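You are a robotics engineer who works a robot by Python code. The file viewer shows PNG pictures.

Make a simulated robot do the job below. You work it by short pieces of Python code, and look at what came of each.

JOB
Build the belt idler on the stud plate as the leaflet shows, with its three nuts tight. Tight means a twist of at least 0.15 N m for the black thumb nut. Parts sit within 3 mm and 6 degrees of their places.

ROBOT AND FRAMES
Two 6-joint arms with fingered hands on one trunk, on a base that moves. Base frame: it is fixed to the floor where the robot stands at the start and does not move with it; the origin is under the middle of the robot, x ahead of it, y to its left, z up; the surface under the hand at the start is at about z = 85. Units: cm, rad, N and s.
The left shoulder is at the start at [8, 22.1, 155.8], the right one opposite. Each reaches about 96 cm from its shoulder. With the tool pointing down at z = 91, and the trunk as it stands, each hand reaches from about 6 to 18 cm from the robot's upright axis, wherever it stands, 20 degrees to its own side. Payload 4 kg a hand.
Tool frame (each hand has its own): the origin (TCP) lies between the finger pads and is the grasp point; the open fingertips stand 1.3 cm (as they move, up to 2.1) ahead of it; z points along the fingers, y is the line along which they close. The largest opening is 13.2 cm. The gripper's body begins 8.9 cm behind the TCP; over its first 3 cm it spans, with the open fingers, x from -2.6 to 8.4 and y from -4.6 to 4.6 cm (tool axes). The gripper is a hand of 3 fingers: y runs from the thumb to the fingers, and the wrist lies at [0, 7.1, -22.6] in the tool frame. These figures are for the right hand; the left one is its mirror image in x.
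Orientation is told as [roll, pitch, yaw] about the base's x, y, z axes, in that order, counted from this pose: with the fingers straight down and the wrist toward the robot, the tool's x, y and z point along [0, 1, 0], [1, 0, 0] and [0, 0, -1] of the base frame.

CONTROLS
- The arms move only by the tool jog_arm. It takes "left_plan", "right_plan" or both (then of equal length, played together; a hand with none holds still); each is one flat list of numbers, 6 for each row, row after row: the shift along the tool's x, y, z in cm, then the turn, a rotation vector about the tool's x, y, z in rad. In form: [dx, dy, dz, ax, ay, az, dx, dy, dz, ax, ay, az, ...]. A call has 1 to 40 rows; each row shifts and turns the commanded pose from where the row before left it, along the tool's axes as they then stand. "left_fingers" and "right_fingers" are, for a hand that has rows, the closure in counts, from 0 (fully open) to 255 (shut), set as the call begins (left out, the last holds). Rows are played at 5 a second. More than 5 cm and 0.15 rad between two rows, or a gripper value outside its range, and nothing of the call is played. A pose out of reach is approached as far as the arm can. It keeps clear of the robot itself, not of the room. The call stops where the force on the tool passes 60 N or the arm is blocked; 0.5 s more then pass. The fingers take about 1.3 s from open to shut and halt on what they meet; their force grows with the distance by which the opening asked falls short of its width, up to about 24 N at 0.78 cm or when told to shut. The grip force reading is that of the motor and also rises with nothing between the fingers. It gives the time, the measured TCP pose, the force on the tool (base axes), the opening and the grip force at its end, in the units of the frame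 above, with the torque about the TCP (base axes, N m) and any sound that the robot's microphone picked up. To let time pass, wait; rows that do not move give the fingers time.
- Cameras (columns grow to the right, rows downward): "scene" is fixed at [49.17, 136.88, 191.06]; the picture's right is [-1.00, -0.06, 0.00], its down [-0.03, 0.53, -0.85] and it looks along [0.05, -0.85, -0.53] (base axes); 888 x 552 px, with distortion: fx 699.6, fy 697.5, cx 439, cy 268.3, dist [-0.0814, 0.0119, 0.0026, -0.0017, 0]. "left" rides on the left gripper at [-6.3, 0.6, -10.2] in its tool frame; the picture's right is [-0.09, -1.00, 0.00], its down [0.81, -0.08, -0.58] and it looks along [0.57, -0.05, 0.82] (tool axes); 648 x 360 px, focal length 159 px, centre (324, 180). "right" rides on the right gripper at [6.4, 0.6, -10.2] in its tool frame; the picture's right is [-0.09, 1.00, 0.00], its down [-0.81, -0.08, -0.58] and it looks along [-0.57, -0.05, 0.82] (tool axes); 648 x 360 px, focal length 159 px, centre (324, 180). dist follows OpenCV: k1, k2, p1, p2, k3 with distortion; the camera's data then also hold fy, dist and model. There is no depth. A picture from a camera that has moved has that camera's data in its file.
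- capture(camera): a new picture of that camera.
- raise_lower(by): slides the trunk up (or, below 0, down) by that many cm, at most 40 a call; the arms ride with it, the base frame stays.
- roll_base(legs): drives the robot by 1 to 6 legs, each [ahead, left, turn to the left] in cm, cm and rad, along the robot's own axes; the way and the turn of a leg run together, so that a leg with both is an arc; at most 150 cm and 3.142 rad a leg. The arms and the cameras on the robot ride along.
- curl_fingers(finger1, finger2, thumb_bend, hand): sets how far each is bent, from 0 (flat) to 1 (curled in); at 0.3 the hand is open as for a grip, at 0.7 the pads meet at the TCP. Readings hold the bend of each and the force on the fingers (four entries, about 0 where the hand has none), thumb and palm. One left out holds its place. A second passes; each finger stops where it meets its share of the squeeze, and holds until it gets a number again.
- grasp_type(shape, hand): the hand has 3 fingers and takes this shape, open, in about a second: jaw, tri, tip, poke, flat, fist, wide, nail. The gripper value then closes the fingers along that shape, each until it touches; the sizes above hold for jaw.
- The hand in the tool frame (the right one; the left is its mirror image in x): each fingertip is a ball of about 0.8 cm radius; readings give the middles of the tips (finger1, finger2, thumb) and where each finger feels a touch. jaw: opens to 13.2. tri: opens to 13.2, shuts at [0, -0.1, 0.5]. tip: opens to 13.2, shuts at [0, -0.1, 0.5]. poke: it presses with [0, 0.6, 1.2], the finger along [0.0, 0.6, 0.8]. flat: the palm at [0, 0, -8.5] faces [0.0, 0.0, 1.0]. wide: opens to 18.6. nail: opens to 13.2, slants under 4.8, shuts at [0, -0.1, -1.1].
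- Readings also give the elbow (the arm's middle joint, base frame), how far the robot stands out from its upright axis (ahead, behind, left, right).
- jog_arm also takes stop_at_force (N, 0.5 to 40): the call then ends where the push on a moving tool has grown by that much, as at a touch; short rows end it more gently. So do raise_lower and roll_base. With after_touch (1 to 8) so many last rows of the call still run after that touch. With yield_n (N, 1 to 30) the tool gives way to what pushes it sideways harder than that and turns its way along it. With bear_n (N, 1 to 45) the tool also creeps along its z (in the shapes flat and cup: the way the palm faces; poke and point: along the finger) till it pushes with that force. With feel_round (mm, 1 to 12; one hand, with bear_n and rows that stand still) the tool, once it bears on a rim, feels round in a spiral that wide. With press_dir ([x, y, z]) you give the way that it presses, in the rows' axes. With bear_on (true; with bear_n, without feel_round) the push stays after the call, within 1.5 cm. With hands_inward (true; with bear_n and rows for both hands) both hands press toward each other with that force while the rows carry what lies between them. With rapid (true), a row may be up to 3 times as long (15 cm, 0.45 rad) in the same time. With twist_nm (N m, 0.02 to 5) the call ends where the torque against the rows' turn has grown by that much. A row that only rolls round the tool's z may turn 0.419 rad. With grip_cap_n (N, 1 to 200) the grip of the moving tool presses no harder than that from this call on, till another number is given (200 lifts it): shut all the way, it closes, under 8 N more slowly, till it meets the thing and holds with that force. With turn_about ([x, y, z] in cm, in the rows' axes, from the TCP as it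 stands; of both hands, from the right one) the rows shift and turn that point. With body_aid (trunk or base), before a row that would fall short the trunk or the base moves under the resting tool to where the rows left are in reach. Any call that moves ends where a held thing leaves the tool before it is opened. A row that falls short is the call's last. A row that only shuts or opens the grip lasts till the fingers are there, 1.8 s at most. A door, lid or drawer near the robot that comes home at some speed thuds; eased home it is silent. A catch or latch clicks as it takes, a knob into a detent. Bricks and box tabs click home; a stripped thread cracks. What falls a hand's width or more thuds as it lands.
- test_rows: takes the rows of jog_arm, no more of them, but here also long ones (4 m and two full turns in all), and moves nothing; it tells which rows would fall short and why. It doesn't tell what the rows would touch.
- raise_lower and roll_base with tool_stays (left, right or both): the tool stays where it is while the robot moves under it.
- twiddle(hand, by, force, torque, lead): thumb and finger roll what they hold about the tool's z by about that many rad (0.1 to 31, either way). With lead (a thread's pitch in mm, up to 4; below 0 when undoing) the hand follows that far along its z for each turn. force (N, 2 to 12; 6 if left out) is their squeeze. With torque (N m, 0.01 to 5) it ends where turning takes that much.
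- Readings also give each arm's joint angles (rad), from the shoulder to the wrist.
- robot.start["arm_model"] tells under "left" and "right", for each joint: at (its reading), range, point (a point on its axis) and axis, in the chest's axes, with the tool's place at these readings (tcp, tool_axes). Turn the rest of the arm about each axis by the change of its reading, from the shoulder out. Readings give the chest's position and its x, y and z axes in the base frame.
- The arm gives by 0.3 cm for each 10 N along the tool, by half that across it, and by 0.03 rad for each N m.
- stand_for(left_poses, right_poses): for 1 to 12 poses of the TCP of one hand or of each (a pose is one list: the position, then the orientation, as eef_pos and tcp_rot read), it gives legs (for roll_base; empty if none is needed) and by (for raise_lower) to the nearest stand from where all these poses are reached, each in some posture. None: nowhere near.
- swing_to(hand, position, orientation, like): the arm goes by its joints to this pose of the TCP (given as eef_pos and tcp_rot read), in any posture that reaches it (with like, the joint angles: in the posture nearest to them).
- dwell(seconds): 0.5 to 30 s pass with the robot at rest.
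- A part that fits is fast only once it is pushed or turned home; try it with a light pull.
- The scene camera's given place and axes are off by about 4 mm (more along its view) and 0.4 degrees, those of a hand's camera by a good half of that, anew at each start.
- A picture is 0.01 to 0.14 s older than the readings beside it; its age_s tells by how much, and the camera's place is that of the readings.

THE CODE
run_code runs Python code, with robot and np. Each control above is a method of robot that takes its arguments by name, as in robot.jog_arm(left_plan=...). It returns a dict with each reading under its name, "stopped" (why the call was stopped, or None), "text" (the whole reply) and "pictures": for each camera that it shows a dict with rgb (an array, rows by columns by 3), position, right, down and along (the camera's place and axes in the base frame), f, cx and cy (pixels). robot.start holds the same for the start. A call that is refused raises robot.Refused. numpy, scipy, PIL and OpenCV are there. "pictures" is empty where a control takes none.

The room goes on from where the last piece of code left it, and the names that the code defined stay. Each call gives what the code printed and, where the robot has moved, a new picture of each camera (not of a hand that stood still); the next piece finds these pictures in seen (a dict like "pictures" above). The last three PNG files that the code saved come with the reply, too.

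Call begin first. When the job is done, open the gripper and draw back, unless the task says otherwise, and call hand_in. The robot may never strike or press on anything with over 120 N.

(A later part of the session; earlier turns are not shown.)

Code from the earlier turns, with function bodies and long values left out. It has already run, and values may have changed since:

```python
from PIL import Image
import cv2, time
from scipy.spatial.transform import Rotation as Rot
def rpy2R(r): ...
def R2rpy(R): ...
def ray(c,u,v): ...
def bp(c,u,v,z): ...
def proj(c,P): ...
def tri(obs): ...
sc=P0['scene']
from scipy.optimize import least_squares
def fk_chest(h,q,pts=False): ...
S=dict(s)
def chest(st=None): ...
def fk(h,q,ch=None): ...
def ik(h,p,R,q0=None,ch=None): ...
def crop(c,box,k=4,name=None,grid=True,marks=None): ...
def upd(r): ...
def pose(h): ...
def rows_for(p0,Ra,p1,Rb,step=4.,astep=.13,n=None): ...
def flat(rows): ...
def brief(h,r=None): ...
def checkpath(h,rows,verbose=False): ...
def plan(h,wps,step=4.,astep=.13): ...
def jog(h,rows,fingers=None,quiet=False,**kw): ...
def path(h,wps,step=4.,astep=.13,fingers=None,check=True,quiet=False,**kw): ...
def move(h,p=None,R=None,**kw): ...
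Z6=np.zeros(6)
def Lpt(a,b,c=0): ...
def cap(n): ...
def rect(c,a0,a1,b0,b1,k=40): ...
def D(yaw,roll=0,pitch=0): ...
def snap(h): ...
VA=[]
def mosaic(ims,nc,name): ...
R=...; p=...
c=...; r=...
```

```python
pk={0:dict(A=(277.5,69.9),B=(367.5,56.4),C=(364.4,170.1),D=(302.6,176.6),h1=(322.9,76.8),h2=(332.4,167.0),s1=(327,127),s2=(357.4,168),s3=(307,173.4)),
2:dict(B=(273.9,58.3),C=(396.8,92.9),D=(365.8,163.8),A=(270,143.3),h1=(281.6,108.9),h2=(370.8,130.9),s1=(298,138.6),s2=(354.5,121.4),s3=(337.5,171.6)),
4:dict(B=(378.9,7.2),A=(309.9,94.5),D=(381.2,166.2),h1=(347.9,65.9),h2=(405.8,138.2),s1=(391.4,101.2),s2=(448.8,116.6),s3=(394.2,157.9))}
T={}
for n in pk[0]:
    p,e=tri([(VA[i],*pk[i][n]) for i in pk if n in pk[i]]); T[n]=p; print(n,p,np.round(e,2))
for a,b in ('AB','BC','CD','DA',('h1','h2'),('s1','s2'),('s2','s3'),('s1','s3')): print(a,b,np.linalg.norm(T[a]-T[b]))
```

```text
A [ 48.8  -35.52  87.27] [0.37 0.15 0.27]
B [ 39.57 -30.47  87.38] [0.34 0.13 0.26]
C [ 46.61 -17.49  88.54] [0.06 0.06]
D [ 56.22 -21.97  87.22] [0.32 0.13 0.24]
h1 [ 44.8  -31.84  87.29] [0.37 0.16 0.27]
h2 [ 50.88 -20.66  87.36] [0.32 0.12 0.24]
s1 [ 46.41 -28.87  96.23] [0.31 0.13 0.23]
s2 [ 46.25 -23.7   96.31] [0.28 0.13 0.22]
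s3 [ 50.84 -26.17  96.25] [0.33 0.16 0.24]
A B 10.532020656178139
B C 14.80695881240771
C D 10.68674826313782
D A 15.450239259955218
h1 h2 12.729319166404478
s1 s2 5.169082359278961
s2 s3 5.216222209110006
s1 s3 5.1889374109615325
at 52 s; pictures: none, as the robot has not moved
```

```python
from scipy.ndimage import map_coordinates, spline_filter
def coef(c):
    if '_co' not in c: c['_co']=[spline_filter(c['rgb'][...,k].astype(float),3) for k in range(3)]
    return c['_co']
def samp(c,uv):
    co=coef(c)
    return np.stack([map_coordinates(k,[uv[...,1],uv[...,0]],order=3,prefilter=False,mode='nearest') for k in co],-1)
def find_edges(c,uv,nrm,rng=3,w=None,pol=None,tang=1.0):
    ts=np.arange(-rng-.5,rng+.51,.25); tg=np.stack([-nrm[:,1],nrm[:,0]],1)
    I=0
    for o in (-tang,0,tang):
        I=I+samp(c,uv[:,None]+ts[None,:,None]*nrm[:,None]+o*tg[:,None])/3
    G=I[:,4:]-I[:,:-4]; t=ts[2:-2]
    g=np.linalg.norm(G,axis=2) if w is None else G@np.array(w,float)
    if w is not None: g=np.abs(g) if pol is None else g*np.reshape(pol,(-1,1))
    i=np.argmax(g,1); ok=(i>0)&(i<len(t)-1); i=np.clip(i,1,len(t)-2); a=np.arange(len(i))
    y0,y1,y2=g[a,i-1],g[a,i],g[a,i+1]
    d=t[i]+.25*np.clip(.5*(y0-y2)/np.minimum(y0-2*y1+y2,-1e-6),-1,1)
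    ok&=(uv[:,0]>4)&(uv[:,0]<c['rgb'].shape[1]-5)&(uv[:,1]>4)&(uv[:,1]<c['rgb'].shape[0]-5)
    return uv+d[:,None]*nrm,np.where(ok,y1,0)
def camRt(c): return np.stack([c['right'],c['down'],c['along']],1),np.array(c['position'],float)
def ortho(R):
    U,_,V=np.linalg.svd(R); return U@V
def setcam(c,R,t):
    coef(c); d=dict(c); d['right'],d['down'],d['along'],d['position']=R[:,0],R[:,1],R[:,2],t; return d
def pert(c,x):
    R,t=camRt(c); R=ortho(R); return setcam(c,R@Rot.from_rotvec(x[3:6]).as_matrix(),t+R@x[:3])
def p2(c,P): return np.atleast_2d(proj(c,P))
def img_normals(c,P,Tn):
    uv=p2(c,P); d=p2(c,P+.01*Tn)-uv; d/=np.linalg.norm(d,axis=1)[:,None]+1e-12
    return uv,np.stack([d[:,1],-d[:,0]],1)
def circ(cn,r,n=24,R=np.eye(3),a0=0,a1=2*np.pi):
    a=a0+(np.arange(n)+.5)/n*(a1-a0)
    return np.array(cn)+r*np.stack([np.cos(a),np.sin(a),0*a],1)@R.T,np.stack([-np.sin(a),np.cos(a),0*a],1)@R.T
def seg(a,b,n=20,m=.06):
    t=np.linspace(m,1-m,n)[:,None]; a=np.array(a);b=np.array(b)
    return a+t*(b-a),np.tile((b-a)/np.linalg.norm(b-a),(n,1))
def cat(L): return np.vstack([l[0] for l in L]),np.vstack([l[1] for l in L])
def Rz(a): return Rot.from_rotvec([0,0,a]).as_matrix()
# plate: x,y,ztop,theta,L,W,hole dist,hole r, stud R, stud height
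def plate_pts(m):
    c0=np.array(m[:3]);R=Rz(m[3]);L,W=m[4]/2,m[5]/2
    cs=[c0+R@[a*L,b*W,0] for a,b in ((1,1),(-1,1),(-1,-1),(1,-1))]
    hs=[c0+R@[a*m[6],0,0] for a in (1,-1)]
    ss=[c0+R@[m[8]*np.cos(a),m[8]*np.sin(a),m[9]] for a in (0,2*np.pi/3,-2*np.pi/3)]
    return cs,hs,ss
def plate_edges(m):
    cs,hs,ss=plate_pts(m)
    return cat([seg(cs[i],cs[(i+1)%4],24) for i in range(4)]+[circ(h,m[7],14) for h in hs])
# first: per-view pose + model from picks
m0=np.array([47.85,-26.25,86.2,np.arctan2(-11.18,-6.08),16,11,6.6,.55,3.1,9.3])
names=dict(A=('c',0),B=('c',3),C=('c',2),D=('c',1),h1=('h',0),h2=('h',1),s1=('s',0),s2=('s',2),s3=('s',1))
def getp(m,n):
    cs,hs,ss=plate_pts(m); k,i=names[n]; return dict(c=cs,h=hs,s=ss)[k][i]
for n in names: print(n,getp(m0,n),T[n])
def f(x):
    m=x[:10]; out=[]
    for i in pk:
        c=pert(VA[i],x[10:16])
        for n in pk[i]: out+=list(proj(c,getp(m,n))-pk[i][n])
    return np.r_[out,x[10:13]/.3*.3,x[13:16]/.005*.3,(m[7]-.55)]
r=least_squares(f,np.r_[m0,np.zeros(6)]); print(np.round(r.x,3).tolist(),np.round(r.fun,1))
```

```text
A [ 48.86 -35.91  86.2 ] [ 48.8  -35.52  87.27]
B [ 39.2  -30.65  86.2 ] [ 39.57 -30.47  87.38]
C [ 46.84 -16.59  86.2 ] [ 46.61 -17.49  88.54]
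D [ 56.5  -21.85  86.2 ] [ 56.22 -21.97  87.22]
h1 [ 44.7  -32.05  86.2 ] [ 44.8  -31.84  87.29]
h2 [ 51.   -20.45  86.2 ] [ 50.88 -20.66  87.36]
s1 [ 46.37 -28.97  95.5 ] [ 46.41 -28.87  96.23]
s2 [ 46.23 -23.61  95.5 ] [ 46.25 -23.7   96.31]
s3 [ 50.95 -26.17  95.5 ] [ 50.84 -26.17  96.25]
[47.46, -26.012, 86.304, -2.08, 16.014, 10.984, 6.642, 0.55, 3.126, 9.335, 0.303, -0.479, -0.298, 0.003, -0.007, 0.009] [-0.1 -0.1 -0.1 -0.  -0.3  0.3  0.2 -0.   0.  -0.3 -0.1 -0.   0.2  0.  -0.2  0.1  0.1 -0.2 -0.  -0.4 -0.1 -0.1 -0.1  0.1  0.1  0.1  0.1  0.1 -0.  -0.1 -0.3
 -0.1  0.1 -0.   0.2  0.4 -0.1  0.1  0.2  0.2  0.1 -0.   0.1  0.2  0.   0.1 -0.1 -0.  -0.2  0.1  0.2 -0.1  0.3 -0.5 -0.3  0.2 -0.4  0.5  0. ]
at 52 s; pictures: none, as the robot has not moved
```

```python
PM=r.x[:10].copy(); CAL={'right':r.x[10:16].copy(),'left':np.zeros(6)}
for p,yaw,rv in (([48,-27,101],120,[0,.45,0]),([50,-24,101],120,[.4,0,0]),([46,-30,101],120,[-.4,0,0]),([48,-27,106],60,[0,.3,0]),([46,-24,101],165,[0,.2,0])):
    try:
        Rr=D(yaw)@Rot.from_rotvec(rv).as_matrix()
        rows=plan('right',[(p,Rr)]); print(checkpath('right',rows))
        if checkpath('right',rows)[1]<0.03: continue
        move('right',p,Rr); upd(robot.dwell(seconds=.5)); VA.append(snap('right'))
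    except Exception as e: print(e)
mosaic([Image.fromarray(c['rgb']) for c in VA[6:]],2,'a.png')
```

```text
(np.float64(0.0), np.float64(0.29), array([-0.13,  0.2 ,  0.  ,  1.49, -0.82, -1.72, -2.24]))
right t 53.4 pos [ 48.16 -27.02 101.09] rot [0.453, 0.005, 2.099] F [-0.7, 1.2, 0.0] M [-0.01, -0.02, 0.0] w 13.07 gf 0.0 stop None
(np.float64(0.0), np.float64(0.34), array([-0.32, -0.05,  0.  ,  1.73, -1.07, -1.44, -1.76]))
right t 55.5 pos [ 49.84 -24.04 100.95] rot [0.0, 0.399, 2.095] F [-0.4, -0.2, 0.0] M [-0.02, 0.02, 0.0] w 13.07 gf 0.0 stop None
(np.float64(0.0), np.float64(0.4), array([ 0.25,  0.07,  0.  ,  1.75, -0.21, -1.61, -2.37]))
right t 58.0 pos [ 46.   -29.96 100.97] rot [0.005, -0.403, 2.086] F [-0.2, 0.4, -0.3] M [0.01, -0.02, 0.0] w 13.07 gf 0.0 stop None
(np.float64(6.51), np.float64(-0.02), array([ 0.06,  0.21,  0.  ,  1.61, -0.63, -2.03, -1.56]))
(np.float64(0.0), np.float64(0.21), array([-0.13, -0.14,  0.  ,  1.93, -0.43, -1.21, -2.79]))
right t 60.6 pos [ 45.92 -24.01 101.06] rot [0.206, 0.004, 2.878] F [-0.6, -0.8, 0.0] M [-0.01, 0.0, 0.0] w 13.07 gf 0.1 stop None
at 61 s; pictures: scene, right, a.png
```

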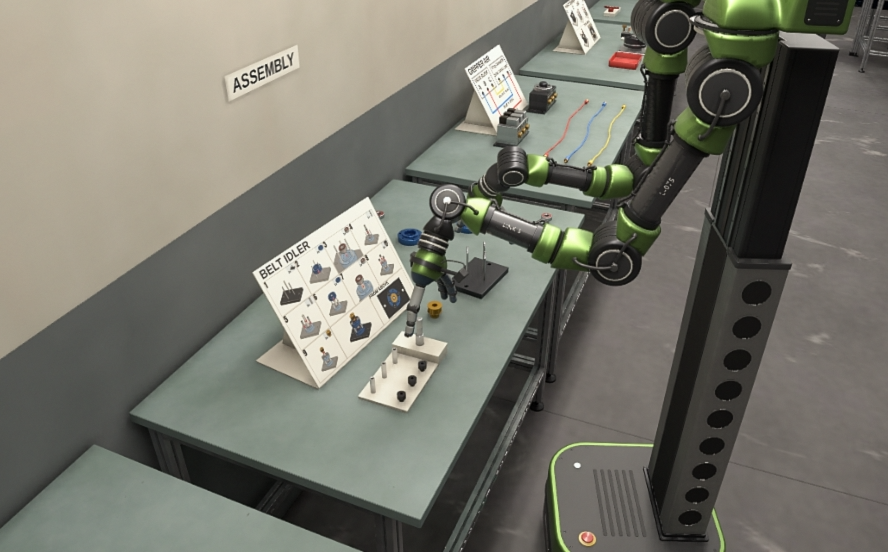

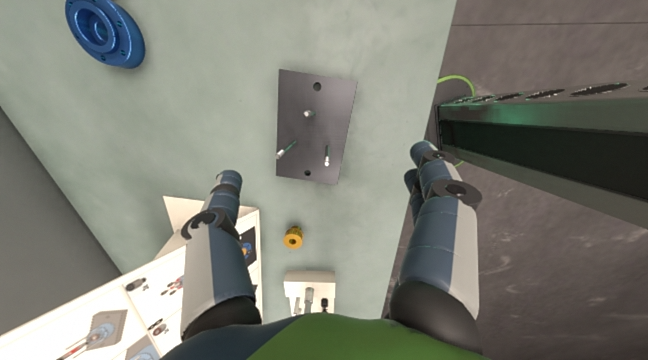

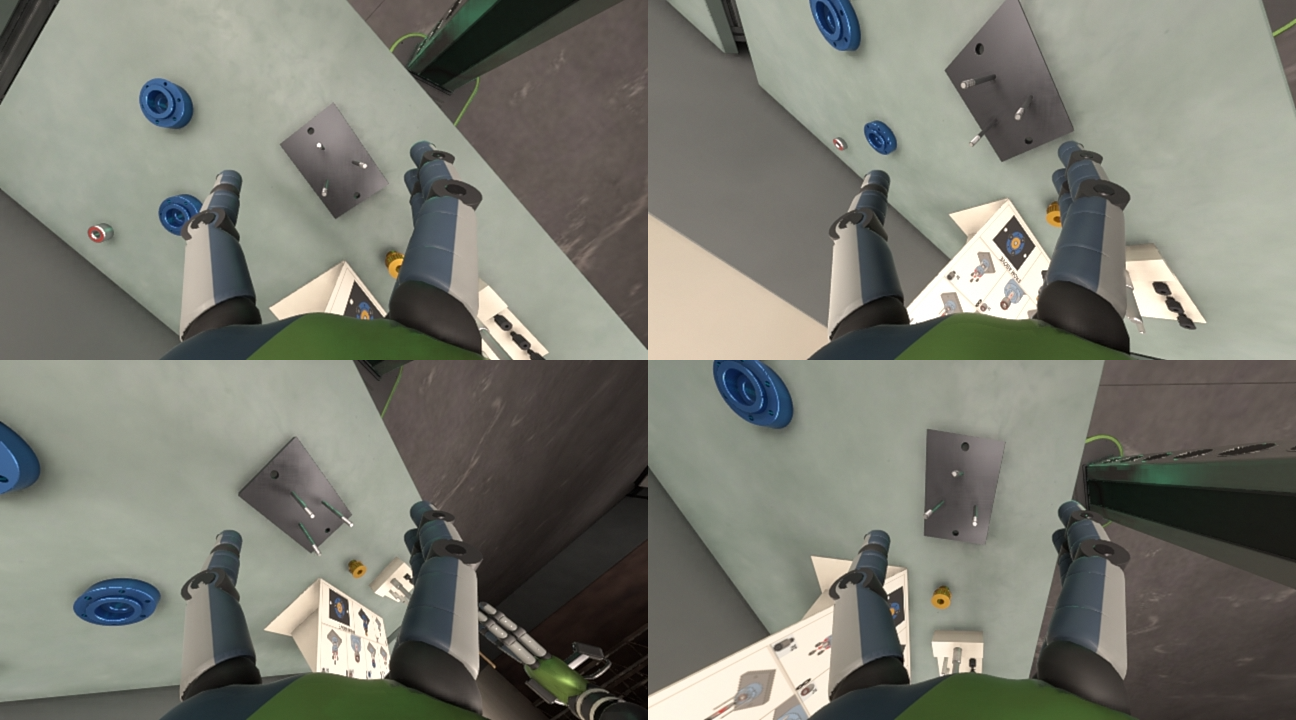

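```python
def plate_edges(m,cpos,th=1.2,studs=True):
    cs,hs,ss=plate_pts(m); L=[]; c0=np.array(m[:3])
    for i in range(4):
        a,b=cs[i],cs[(i+1)%4]; mid=(a+b)/2; nn=mid-c0; nn/=np.linalg.norm(nn)
        dz=np.array([0,0,-th if (cpos-mid)@nn>0 else 0])
        L.append(seg(a+dz,b+dz,24))
    L+=[circ(h,m[7],14) for h in hs]
    return cat(L)
def blob(c,uv,r=3.2):
    g=np.arange(-5,5.01,.25); U,V=np.meshgrid(g,g); uv=np.array(uv,float)
    for it in range(8):
        I=samp(c,np.stack([U+uv[0],V+uv[1]],-1)).mean(-1); w=(U**2+V**2<r*r)*np.clip(I-np.percentile(I[U**2+V**2<r*r],25),0,None)
        uv=uv+[(w*U).sum()/w.sum(),(w*V).sum()/w.sum()]
    return uv
def calfit(views,m,cal,th=1.2,sp=.04,sr=.001,iters=4,fitm=True,picks={},verbose=True):
    n=len(views); x=np.r_[m,th,cal,np.zeros(6*n)]; m_=m.copy()
    for it in range(iters):
        obs=[]
        for i,c0 in enumerate(views):
            c=pert(pert(c0,x[11:17]),x[17+6*i:23+6*i]); cp=c['position']
            P,Tn=plate_edges(x[:10],cp,x[10]); uv,nr=img_normals(c,P,Tn)
            q,st=find_edges(c,uv,nr,3 if it<2 else 1.5); ok=st>8
            obs.append((cp,q,nr,ok))
        def f(x):
            out=[]
            for i,c0 in enumerate(views):
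                c=pert(pert(c0,x[11:17]),x[17+6*i:23+6*i]); cp,q,nr,ok=obs[i]
                P,_=plate_edges(x[:10],cp,x[10]); e=(((p2(c,P)-q)*nr).sum(1))[ok]/.3
                out.append(np.sign(e)*np.sqrt(np.log1p(e*e))*.6)
                for nme in picks.get(i,{}):
                    if nme[0]=='s': out.append((proj(c,getp(x[:10],nme))-picks[i][nme])/.3)
            pv=x[17:].reshape(-1,6)
            pri=(x[:10]-m_)*(0.1 if fitm else 1000)
            return np.r_[np.concatenate(out),pri,(x[10]-1.2)/.05,x[11:14]/.4,x[14:17]/.01,(pv[:,:3]/sp).ravel(),(pv[:,3:]/sr).ravel()]
        r=least_squares(f,x,x_scale=np.r_[[.1]*3,.01,[.1]*7,[.1]*3,[.01]*3,np.tile([.1]*3+[.01]*3,n)],max_nfev=15); x=r.x
        if verbose: print(round(r.cost,1),np.round(x[:17],4).tolist())
    sd=np.sqrt(np.diag(np.linalg.inv(r.jac.T@r.jac)))
    if verbose: print('sd',np.round(sd[:17],3).tolist()); print(np.round(x[17:].reshape(-1,6)*[1,1,1,100,100,100],2))
    return x
t0=time.time()
X=calfit(VA,PM,CAL['right'],picks=pk); print(time.time()-t0)
```

```text
91.1 [47.5282, -26.1023, 86.1934, -2.0707, 16.0978, 11.0804, 6.6376, 0.5341, 3.1258, 9.347, 1.198, 0.1917, -0.4603, -0.1861, 0.0028, -0.0022, 0.0015]
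88.2 [47.5273, -26.1035, 86.192, -2.0705, 16.0987, 11.0811, 6.635, 0.54, 3.1259, 9.3482, 1.1968, 0.1897, -0.4612, -0.1863, 0.0028, -0.0022, 0.0015]
77.8 [47.527, -26.1045, 86.191, -2.0705, 16.0983, 11.0812, 6.6335, 0.5408, 3.1255, 9.3481, 1.1962, 0.1897, -0.4611, -0.1848, 0.0029, -0.0022, 0.0015]
77.8 [47.527, -26.1045, 86.191, -2.0705, 16.0983, 11.0812, 6.6334, 0.5409, 3.1255, 9.3482, 1.1962, 0.1897, -0.4611, -0.1848, 0.0029, -0.0022, 0.0015]
sd [0.04, 0.038, 0.085, 0.003, 0.061, 0.042, 0.026, 0.005, 0.017, 0.053, 0.047, 0.046, 0.059, 0.078, 0.001, 0.002, 0.003]
[[-0.03 -0.08 -0.03  0.14 -0.05 -0.01]
 [-0.    0.02  0.02 -0.05 -0.01  0.01]
 [-0.01  0.02 -0.03 -0.    0.01 -0.02]
 [ 0.03 -0.01 -0.03  0.01  0.03  0.01]
 [ 0.    0.    0.06 -0.03 -0.02 -0.  ]
 [ 0.05 -0.04 -0.02  0.08  0.07  0.04]
 [ 0.01  0.03  0.03 -0.06  0.01  0.03]
 [-0.06  0.   -0.03  0.02 -0.08 -0.04]
 [ 0.01  0.01  0.03 -0.03  0.04 -0.01]
 [-0.    0.04 -0.   -0.08 -0.01  0.  ]]
41.11148524284363
at 61 s; pictures: none, as the robot has not moved
```

```python
PM=X[:10].copy(); CAL['right']=X[11:17].copy()
def cal(c): return pert(c,CAL[c['hand']])
def look(h):
    return cal(snap(h))
c=cal(VA[6])
print(bp(c,165,103,87),bp(c,178,214,87),bp(c,99,233,86))
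print(bp(sc,546,217,85.5))
move('right',[50,-40,102],D(130))
move('right',[50,-57,97],D(110)); upd(robot.dwell(seconds=.5)); VH=[look('right')]
move('right',[50,-57,93],D(80)); upd(robot.dwell(seconds=.5)); VH.append(look('right'))
move('right',[50,-57,93],D(130)); upd(robot.dwell(seconds=.5)); VH.append(look('right'))
print(S['right_joint angles'])
mosaic([Image.fromarray(c['rgb']) for c in VH],2,'a.png')
```

```text
[ 50.46 -54.99  87.  ] [ 67.7 -47.5  87. ] [ 79.56 -61.69  86.  ]
[ 25.82 -65.47  85.5 ]
right t 63.3 pos [ 50.27 -40.14 102.03] rot [-0.003, -0.004, 2.27] F [0.6, -0.3, 0.8] M [0.01, -0.04, 0.01] w 13.07 gf 0.0 stop None
right t 65.0 pos [ 49.7  -56.76  97.07] rot [0.003, -0.002, 1.919] F [0.4, -0.1, -0.6] M [0.0, 0.0, 0.02] w 13.07 gf 0.1 stop None
right t 67.2 pos [ 50.1  -57.2   92.89] rot [-0.005, -0.001, 1.398] F [0.5, -0.6, 0.6] M [0.0, 0.0, -0.02] w 13.07 gf 0.1 stop None
right t 70.3 pos [ 49.97 -56.9   93.07] rot [0.008, 0.004, 2.269] F [-0.5, -0.8, -0.1] M [0.02, 0.02, -0.03] w 13.07 gf 0.1 stop None
[0.663, 0.258, 0.0, 1.251, -0.19, -0.826, -2.852]
at 71 s; pictures: scene, right, a.png
```

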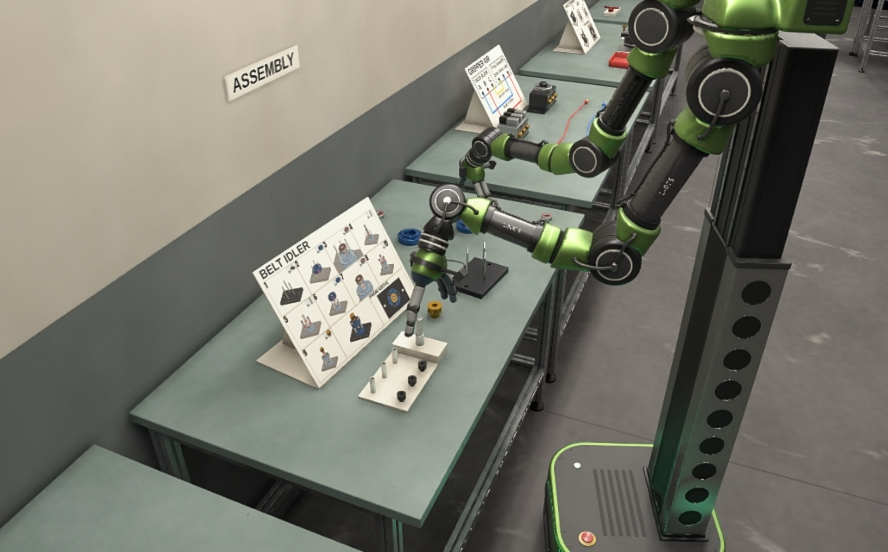

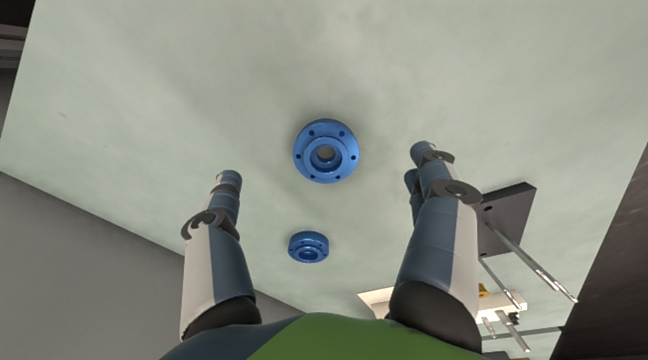

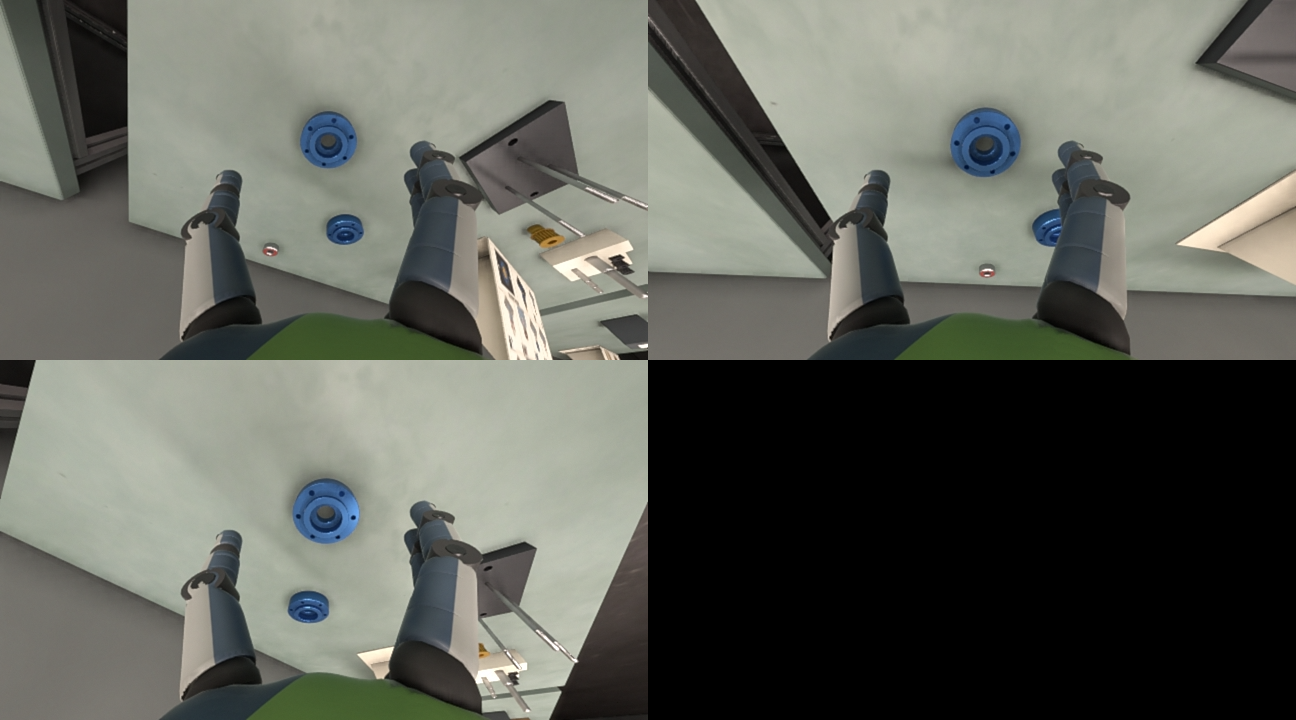

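```python
crop(VH[1],(295,100,380,185),10,'a.png')
crop(VH[2],(285,110,370,195),10,'b.png')
c=cal(VA[8]); crop(c,(65,205,170,275),9,'c.png')
```

```text
at 71 s; pictures: a.png, b.png, c.png
```

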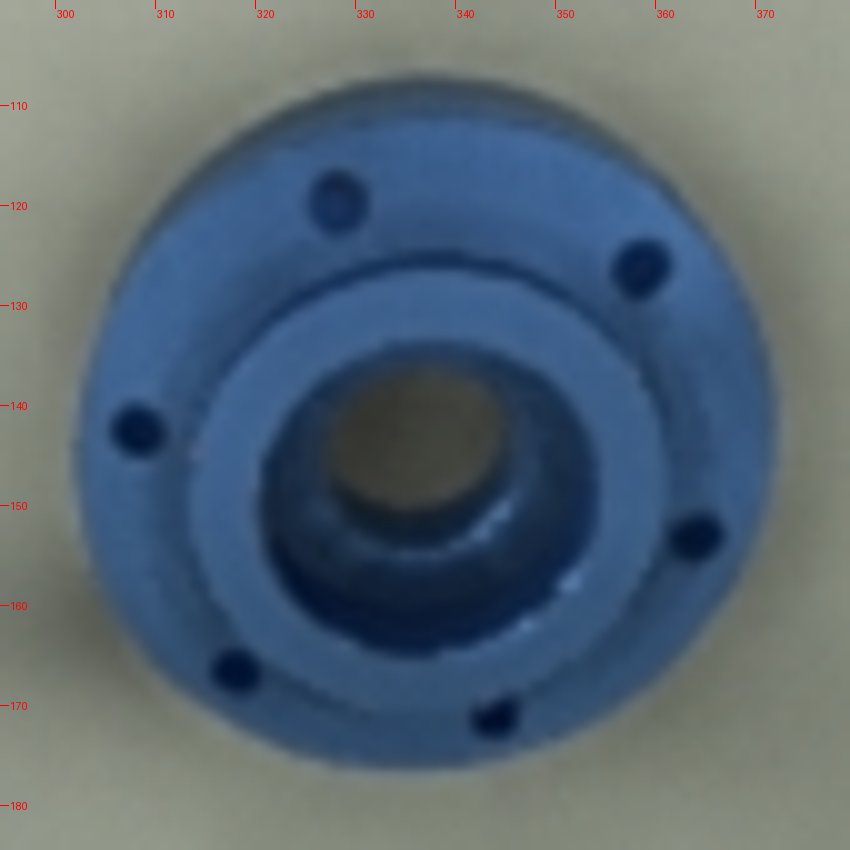

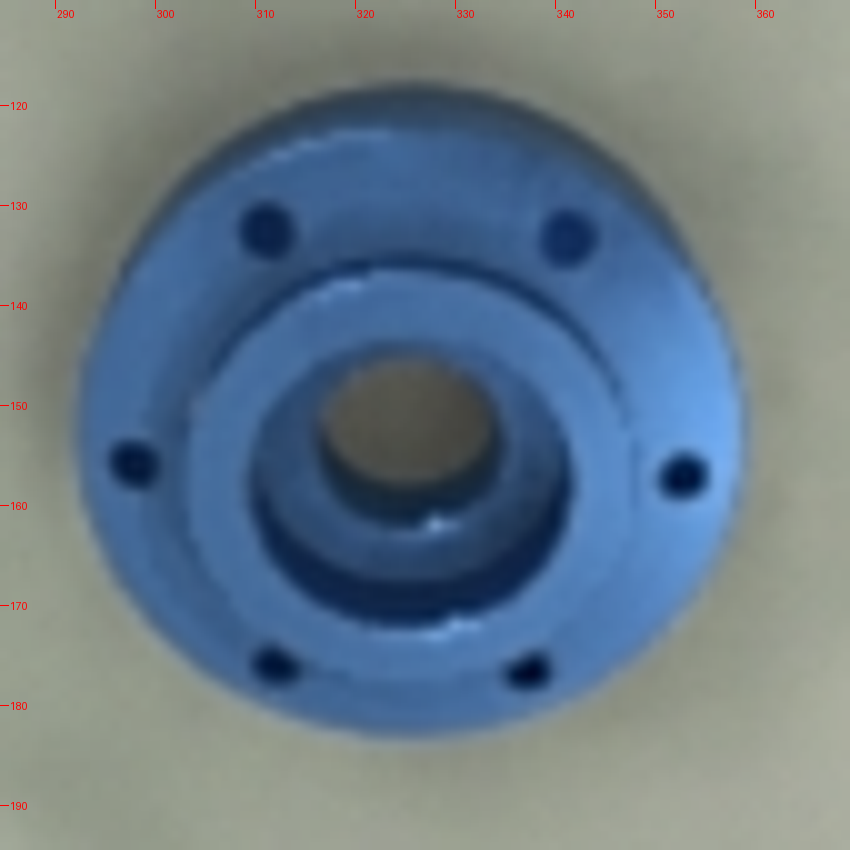

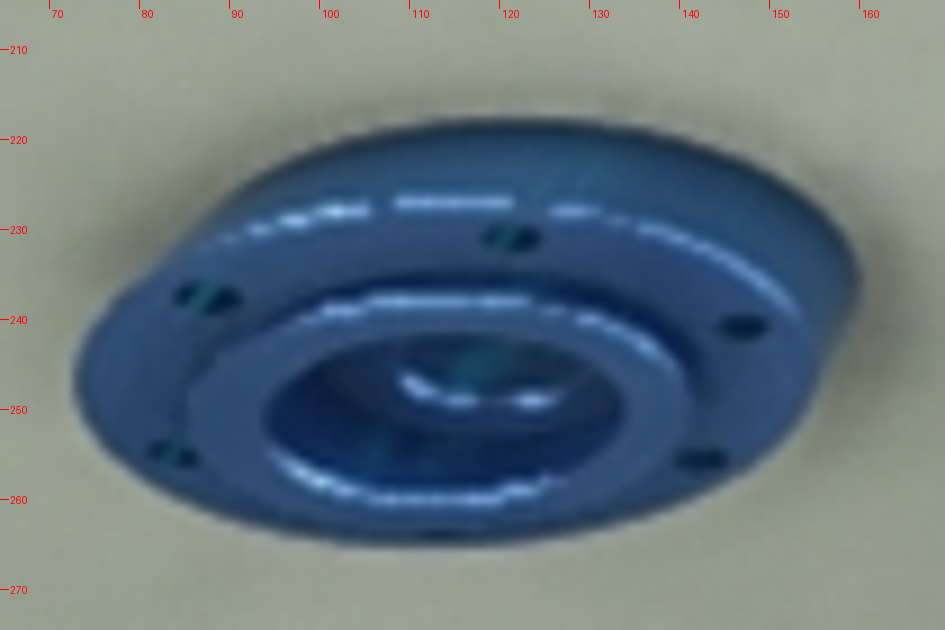

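```python
def cyl_sil(cn0,cn1,r,cp,n=48,R=np.eye(3)):
    # outline of a short cylinder (cn0 bottom, cn1 top) seen from above
    P0,T0=circ(cn0,r,n,R);P1,T1=circ(cn1,r,n,R)
    vis=((cp-P0)*(P0-cn0)).sum(1)>0
    return np.where(vis[:,None],P0,P1),T0
def efit(views,fn,x0,sig,iters=4,rngs=(3,2,1.5,1.5),thr=6,verbose=True,extra=None):
    x=np.array(x0,float); x0=x.copy(); sig=np.array(sig,float)
    for it in range(iters):
        obs=[]
        for c in views:
            P,Tn=fn(x,c,x); uv,nr=img_normals(c,P,Tn); q,st=find_edges(c,uv,nr,rngs[min(it,len(rngs)-1)]); obs.append((q,nr,st>thr))
        xf=x.copy()
        def f(x):
            out=[]
            for c,(q,nr,ok) in zip(views,obs):
                P,_=fn(x,c,xf); e=(((p2(c,P)-q)*nr).sum(1))[ok]/.3
                out.append(np.sign(e)*np.sqrt(np.log1p(e*e)))
            if extra: out.append(extra(x))
            return np.r_[np.concatenate(out),(x-x0)/sig]
        r=least_squares(f,x,x_scale=np.minimum(sig,.1),max_nfev=20); x=r.x
    sd=np.sqrt(np.diag(np.linalg.inv(r.jac.T@r.jac)))
    if verbose: print('fit',np.round(x,3).tolist(),'\n sd',np.round(sd,3).tolist(),'n',sum(o[2].sum() for o in obs),'/',sum(len(o[2]) for o in obs),'cost',round(r.cost,1))
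    return x
def overlay(c,P,name=None,k=8,pad=12):
    uv=p2(c,P); lo=uv.min(0)-pad; hi=uv.max(0)+pad
    k=int(max(2,min(k,1400/(hi-lo).max())))
    return crop(c,(lo[0],lo[1],hi[0],hi[1]),k,name,marks=uv)
def sil(cn0,cn1,r,cp,n,R,cn0f=None,Rf=None):
    P0,T0=circ(cn0,r,n,R);P1,_=circ(cn1,r,n,R)
    Pf,_=circ(cn0 if cn0f is None else cn0f,r,n,R if Rf is None else Rf)
    vis=((cp-Pf)*(Pf-(cn0 if cn0f is None else cn0f))).sum(1)>0
    return np.where(vis[:,None],P0,P1),T0
def hous(x,c,xf):
    # x,y,zb,th,Rout,hfl,Rbolt,rh,Rboss,hboss,Rpocket
    o=np.array(x[:3]); ez=np.array([0,0,1.]); I=np.eye(3)
    L=[sil(o,o+ez*x[5],x[4],c['position'],60,I,np.array(xf[:3]))]
    for k in range(6):
        a=x[3]+k*np.pi/3; L.append(circ(o+[x[6]*np.cos(a),x[6]*np.sin(a),x[5]],x[7],10))
    L.append(circ(o+ez*x[9],x[8],30)); L.append(circ(o+ez*x[9],x[10],30))
    return cat(L)
hp=[(328.3,119.7),(358.6,126.4),(364.1,153.1),(343.9,171.3),(318.1,166.6),(308.3,142.6)]
for z in (86.5,87,87.5):
    H=np.array([bp(VH[1],*p,z) for p in hp]); print(z,H.mean(0),np.linalg.norm(H-H.mean(0),axis=1),np.degrees(np.arctan2(*(H-H.mean(0))[:,1::-1].T)))
H=np.array([bp(VH[1],*p,87) for p in hp]);o=H.mean(0); th=np.arctan2(*(H[0]-o)[1::-1])
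xh=efit(VH+[cal(VA[i]) for i in (0,1,4,6)],hous,[o[0],o[1],85,th,3.8,2,3.1,.3,2.4,2.6,1.7],[.5,.5,.1,.2,.5,.5,.3,.1,.5,.5,.5],iters=5)
mosaic([overlay(c,hous(xh,c,xh)[0]) for c in (VH[1],VH[2],cal(VA[8]),cal(VA[4]))],2,'a.png')
```

```text
86.5 [ 50.91 -55.86  86.5 ] [3.14 3.13 3.13 3.15 3.14 3.14] [-177.23  122.9    63.51    2.98  -57.08 -116.73]
87 [ 50.68 -55.84  87.  ] [3.05 3.04 3.03 3.06 3.04 3.04] [-177.23  122.9    63.51    2.98  -57.08 -116.73]
87.5 [ 50.46 -55.82  87.5 ] [2.95 2.94 2.93 2.96 2.95 2.95] [-177.23  122.9    63.51    2.98  -57.08 -116.73]
fit [50.762, -55.896, 84.885, -3.086, 3.729, 1.875, 3.11, 0.265, 2.509, 2.436, 1.759] 
 sd [0.003, 0.004, 0.013, 0.001, 0.004, 0.015, 0.005, 0.003, 0.005, 0.014, 0.004] n 1036 / 1260 cost 489.8
at 71 s; pictures: none, as the robot has not moved
```

```python
mosaic([overlay(c,hous(xh,c,xh)[0],k=7) for c in (VH[1],VH[2],cal(VA[8]),cal(VA[4]))],2,'ov1.png')
```

```text
at 71 s; pictures: none, as the robot has not moved
```

View /workdir/runs/start0/ov1.png

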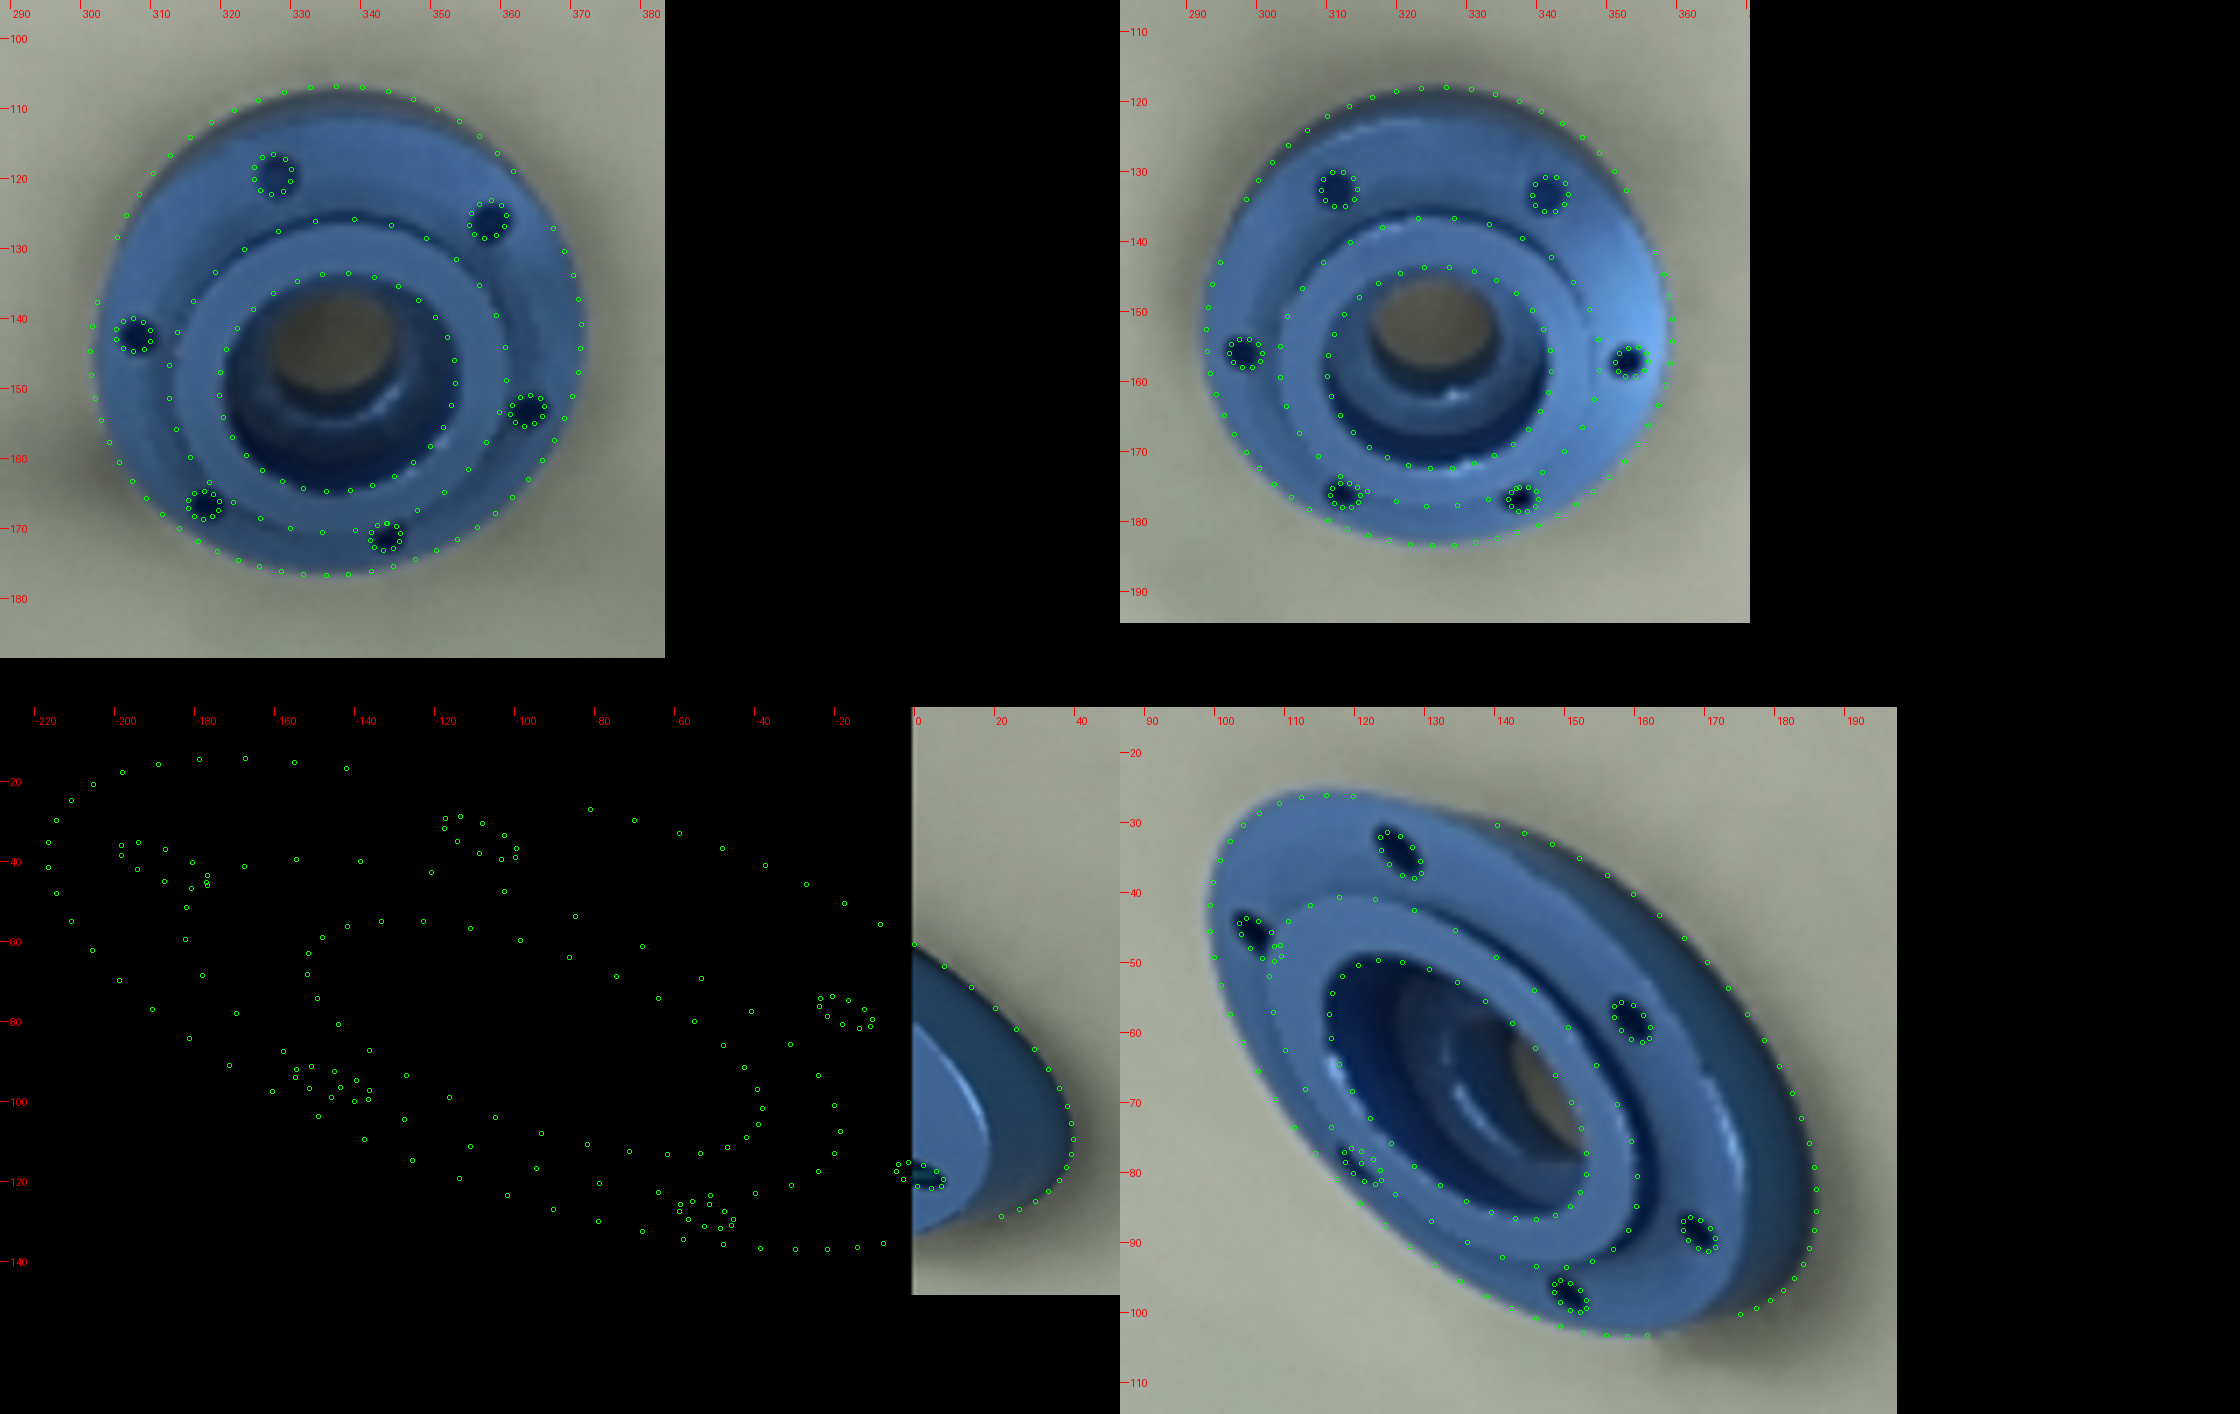

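```python
VB=[]
move('right',[50,-57,97],D(100))
for p,yaw in (([32,-62,95],70),([28,-62,93],40)):
    rows=plan('right',[(p,D(yaw))]); print(checkpath('right',rows))
    if checkpath('right',rows)[1]>0.03:
        move('right',p,D(yaw)); upd(robot.dwell(seconds=.5)); VB.append(look('right'))
mosaic([Image.fromarray(c['rgb']) for c in VB],2,'a.png')
```

```text
right t 72.3 pos [ 49.88 -56.95  97.  ] rot [-0.008, -0.004, 1.746] F [-0.2, -0.4, 0.4] M [-0.03, -0.02, 0.02] w 13.07 gf 0.1 stop None
(np.float64(0.0), np.float64(0.74), array([ 0.89,  0.12,  0.  ,  1.49, -0.62, -1.26, -2.03]))
right t 74.0 pos [ 32.09 -62.34  95.03] rot [0.002, -0.005, 1.22] F [-0.8, 1.0, -0.7] M [-0.01, 0.0, 0.02] w 13.07 gf 0.2 stop None
(np.float64(0.0), np.float64(0.51), array([ 0.94,  0.15,  0.  ,  1.39, -0.7 , -1.5 , -1.61]))
right t 76.3 pos [ 27.89 -61.6   93.11] rot [0.003, 0.008, 0.696] F [0.2, -0.3, 0.5] M [-0.04, 0.04, 0.01] w 13.07 gf 0.1 stop None
at 77 s; pictures: scene, right, a.png
```

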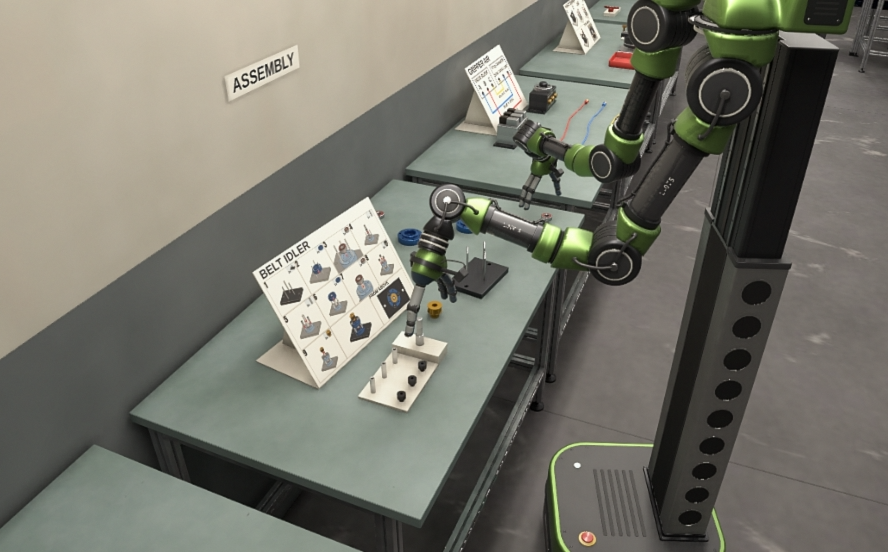

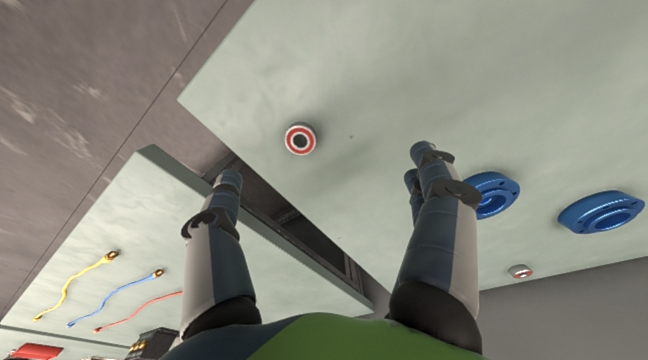

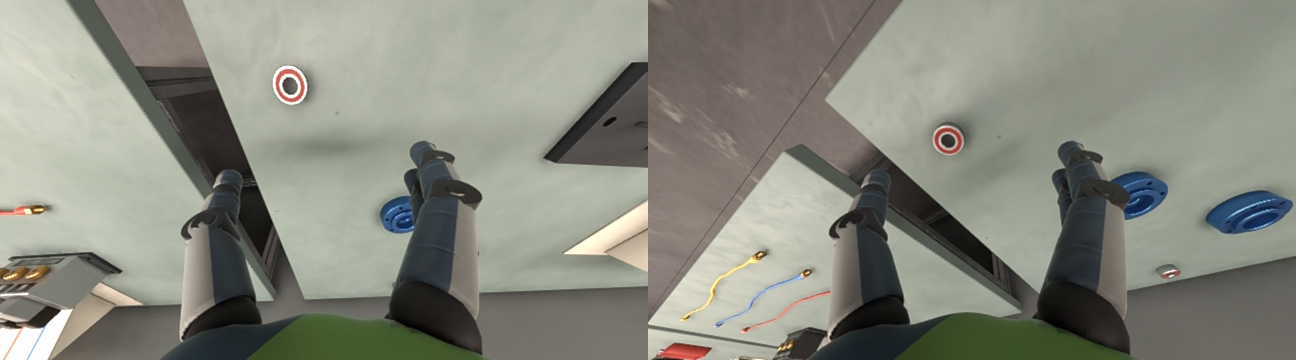

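```python
move('right',[45,-55,99],D(90))
for p,yaw in (([62,-50,97],100),([65,-52,96],80)):
    rows=plan('right',[(p,D(yaw))]); e,m,q=checkpath('right',rows); print(e,m,q)
    if m>0.03 and e<.1:
        move('right',p,D(yaw)); upd(robot.dwell(seconds=.5)); VB.append(look('right'))
mosaic([crop(c,(200,80,420,260),4) for c in VB[2:]],2,'a.png')
c0,A=chest()
for tz in (156,146,136,126):
    for P in ([67.7,-47.5,86.5],[79.6,-61.7,86.2],[72,22,89],[64,25,87],[60,4,93],[47.5,-26,87],[47.5,-26,99]):
        out=[]
        for yaw in (60,90,120,150,180):
            q,e,m=ik('right',np.array(P),D(yaw),[0,.5,0,1,-.5,-1.3,-2],(np.array([c0[0],c0[1],tz]),A)); out.append('%4.1f/%5.2f'%(e,m))
        print(tz,P,*out)
```

```text
right t 78.8 pos [ 44.84 -54.89  98.89] rot [-0.003, 0.002, 1.575] F [0.0, 0.7, 0.1] M [0.02, 0.03, -0.01] w 13.07 gf 0.2 stop None
0.0 0.72 [ 0.38  0.57  0.    0.89 -0.65 -1.13 -1.94]
right t 80.5 pos [ 62.12 -50.17  97.25] rot [0.002, -0.002, 1.744] F [-0.6, 0.7, 0.0] M [0.02, -0.02, -0.01] w 13.07 gf 0.1 stop None
0.97 0.18 [ 0.38  0.91  0.    0.21 -0.79 -1.08 -1.4 ]
156 [67.7, -47.5, 86.5]  6.6/ 0.18  4.7/ 0.18  3.0/ 0.18  2.1/ 0.18  2.4/ 0.18
156 [79.6, -61.7, 86.2] 17.4/ 0.18 15.8/ 0.18 14.6/ 0.18 14.2/ 0.03 14.6/ 0.18
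156 [72, 22, 89] 16.2/ 0.18 15.2/ 0.18 13.5/ 0.18 11.8/ 0.18 10.4/ 0.18
156 [64, 25, 87] 14.2/ 0.18 13.3/ 0.18 11.8/ 0.18 10.0/ 0.18  8.4/ 0.18
156 [60, 4, 93]  2.6/ 0.18  1.2/ 0.18  0.0/ 0.53  0.0/ 0.85  0.0/ 0.57
156 [47.5, -26, 87]  0.0/ 0.24  0.0/ 0.51  0.0/ 0.84  0.0/ 0.57  2.5/-0.02
156 [47.5, -26, 99]  0.9/-0.02  0.0/ 0.24  0.0/ 0.56  0.0/ 0.41  3.1/-0.02
146 [67.7, -47.5, 86.5]  2.5/ 0.18  0.4/ 0.18  0.0/ 0.66  0.0/ 0.06  7.0/-0.02
146 [79.6, -61.7, 86.2] 13.2/ 0.18 11.4/ 0.18  9.9/ 0.18  9.3/-0.02 12.0/-0.02
146 [72, 22, 89] 12.8/ 0.18 11.5/ 0.18  9.7/ 0.18  7.7/ 0.18  6.0/ 0.18
146 [64, 25, 87] 10.6/ 0.18  9.5/ 0.18  7.8/ 0.18  5.7/ 0.18  3.9/ 0.18
146 [60, 4, 93]  0.0/-0.00  0.0/ 0.11  0.0/ 0.34  0.0/ 0.61  0.0/ 0.43
146 [47.5, -26, 87]  0.0/-0.02  0.0/ 0.28  0.0/ 0.61  0.0/ 0.43  3.0/-0.02
146 [47.5, -26, 99]  5.2/-0.02  0.0/ 0.02  0.0/ 0.32  0.0/ 0.31  3.7/-0.02
136 [67.7, -47.5, 86.5]  0.0/ 0.39  0.0/ 0.58  0.0/ 0.64  0.0/ 0.01  9.3/-0.02
136 [79.6, -61.7, 86.2] 10.1/ 0.18  8.0/ 0.18  6.4/ 0.18  5.7/-0.02 10.2/-0.02
136 [72, 22, 89] 10.3/ 0.18  8.9/ 0.18  7.0/ 0.18  4.8/ 0.18  2.9/ 0.18
136 [64, 25, 87]  7.9/ 0.18  6.8/ 0.18  4.9/ 0.18  2.6/ 0.18  0.6/ 0.18
136 [60, 4, 93]  2.8/-0.02  2.6/-0.02  0.0/ 0.14  0.0/ 0.40  0.0/ 0.33
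136 [47.5, -26, 87]  4.4/-0.02  0.0/ 0.07  0.0/ 0.37  0.0/ 0.33  3.6/-0.02
136 [47.5, -26, 99]  9.1/-0.02  3.2/-0.02  0.0/ 0.08  0.0/ 0.21  4.1/-0.02
126 [67.7, -47.5, 86.5]  0.0/ 0.14  0.0/ 0.37  0.0/ 0.52  0.0/-0.01  9.8/-0.02
126 [79.6, -61.7, 86.2]  8.0/ 0.18  5.8/ 0.18  4.0/ 0.18  3.4/-0.02 10.0/-0.02
126 [72, 22, 89]  8.7/ 0.18  7.3/ 0.18  5.2/ 0.18  2.9/ 0.18  1.0/ 0.18
126 [64, 25, 87]  6.2/ 0.10  4.9/ 0.18  3.0/ 0.18  0.6/ 0.18  0.0/ 0.66
126 [60, 4, 93]  5.9/-0.02  6.8/-0.02  0.2/-0.02  0.0/ 0.21  0.0/ 0.26
126 [47.5, -26, 87]  8.4/-0.02  2.4/-0.02  0.0/ 0.12  0.0/ 0.23  4.1/-0.02
126 [47.5, -26, 99] 12.4/-0.02  6.8/-0.02  2.7/-0.02  0.6/-0.02  3.7/-0.02
at 81 s; pictures: scene, right, a.png
```

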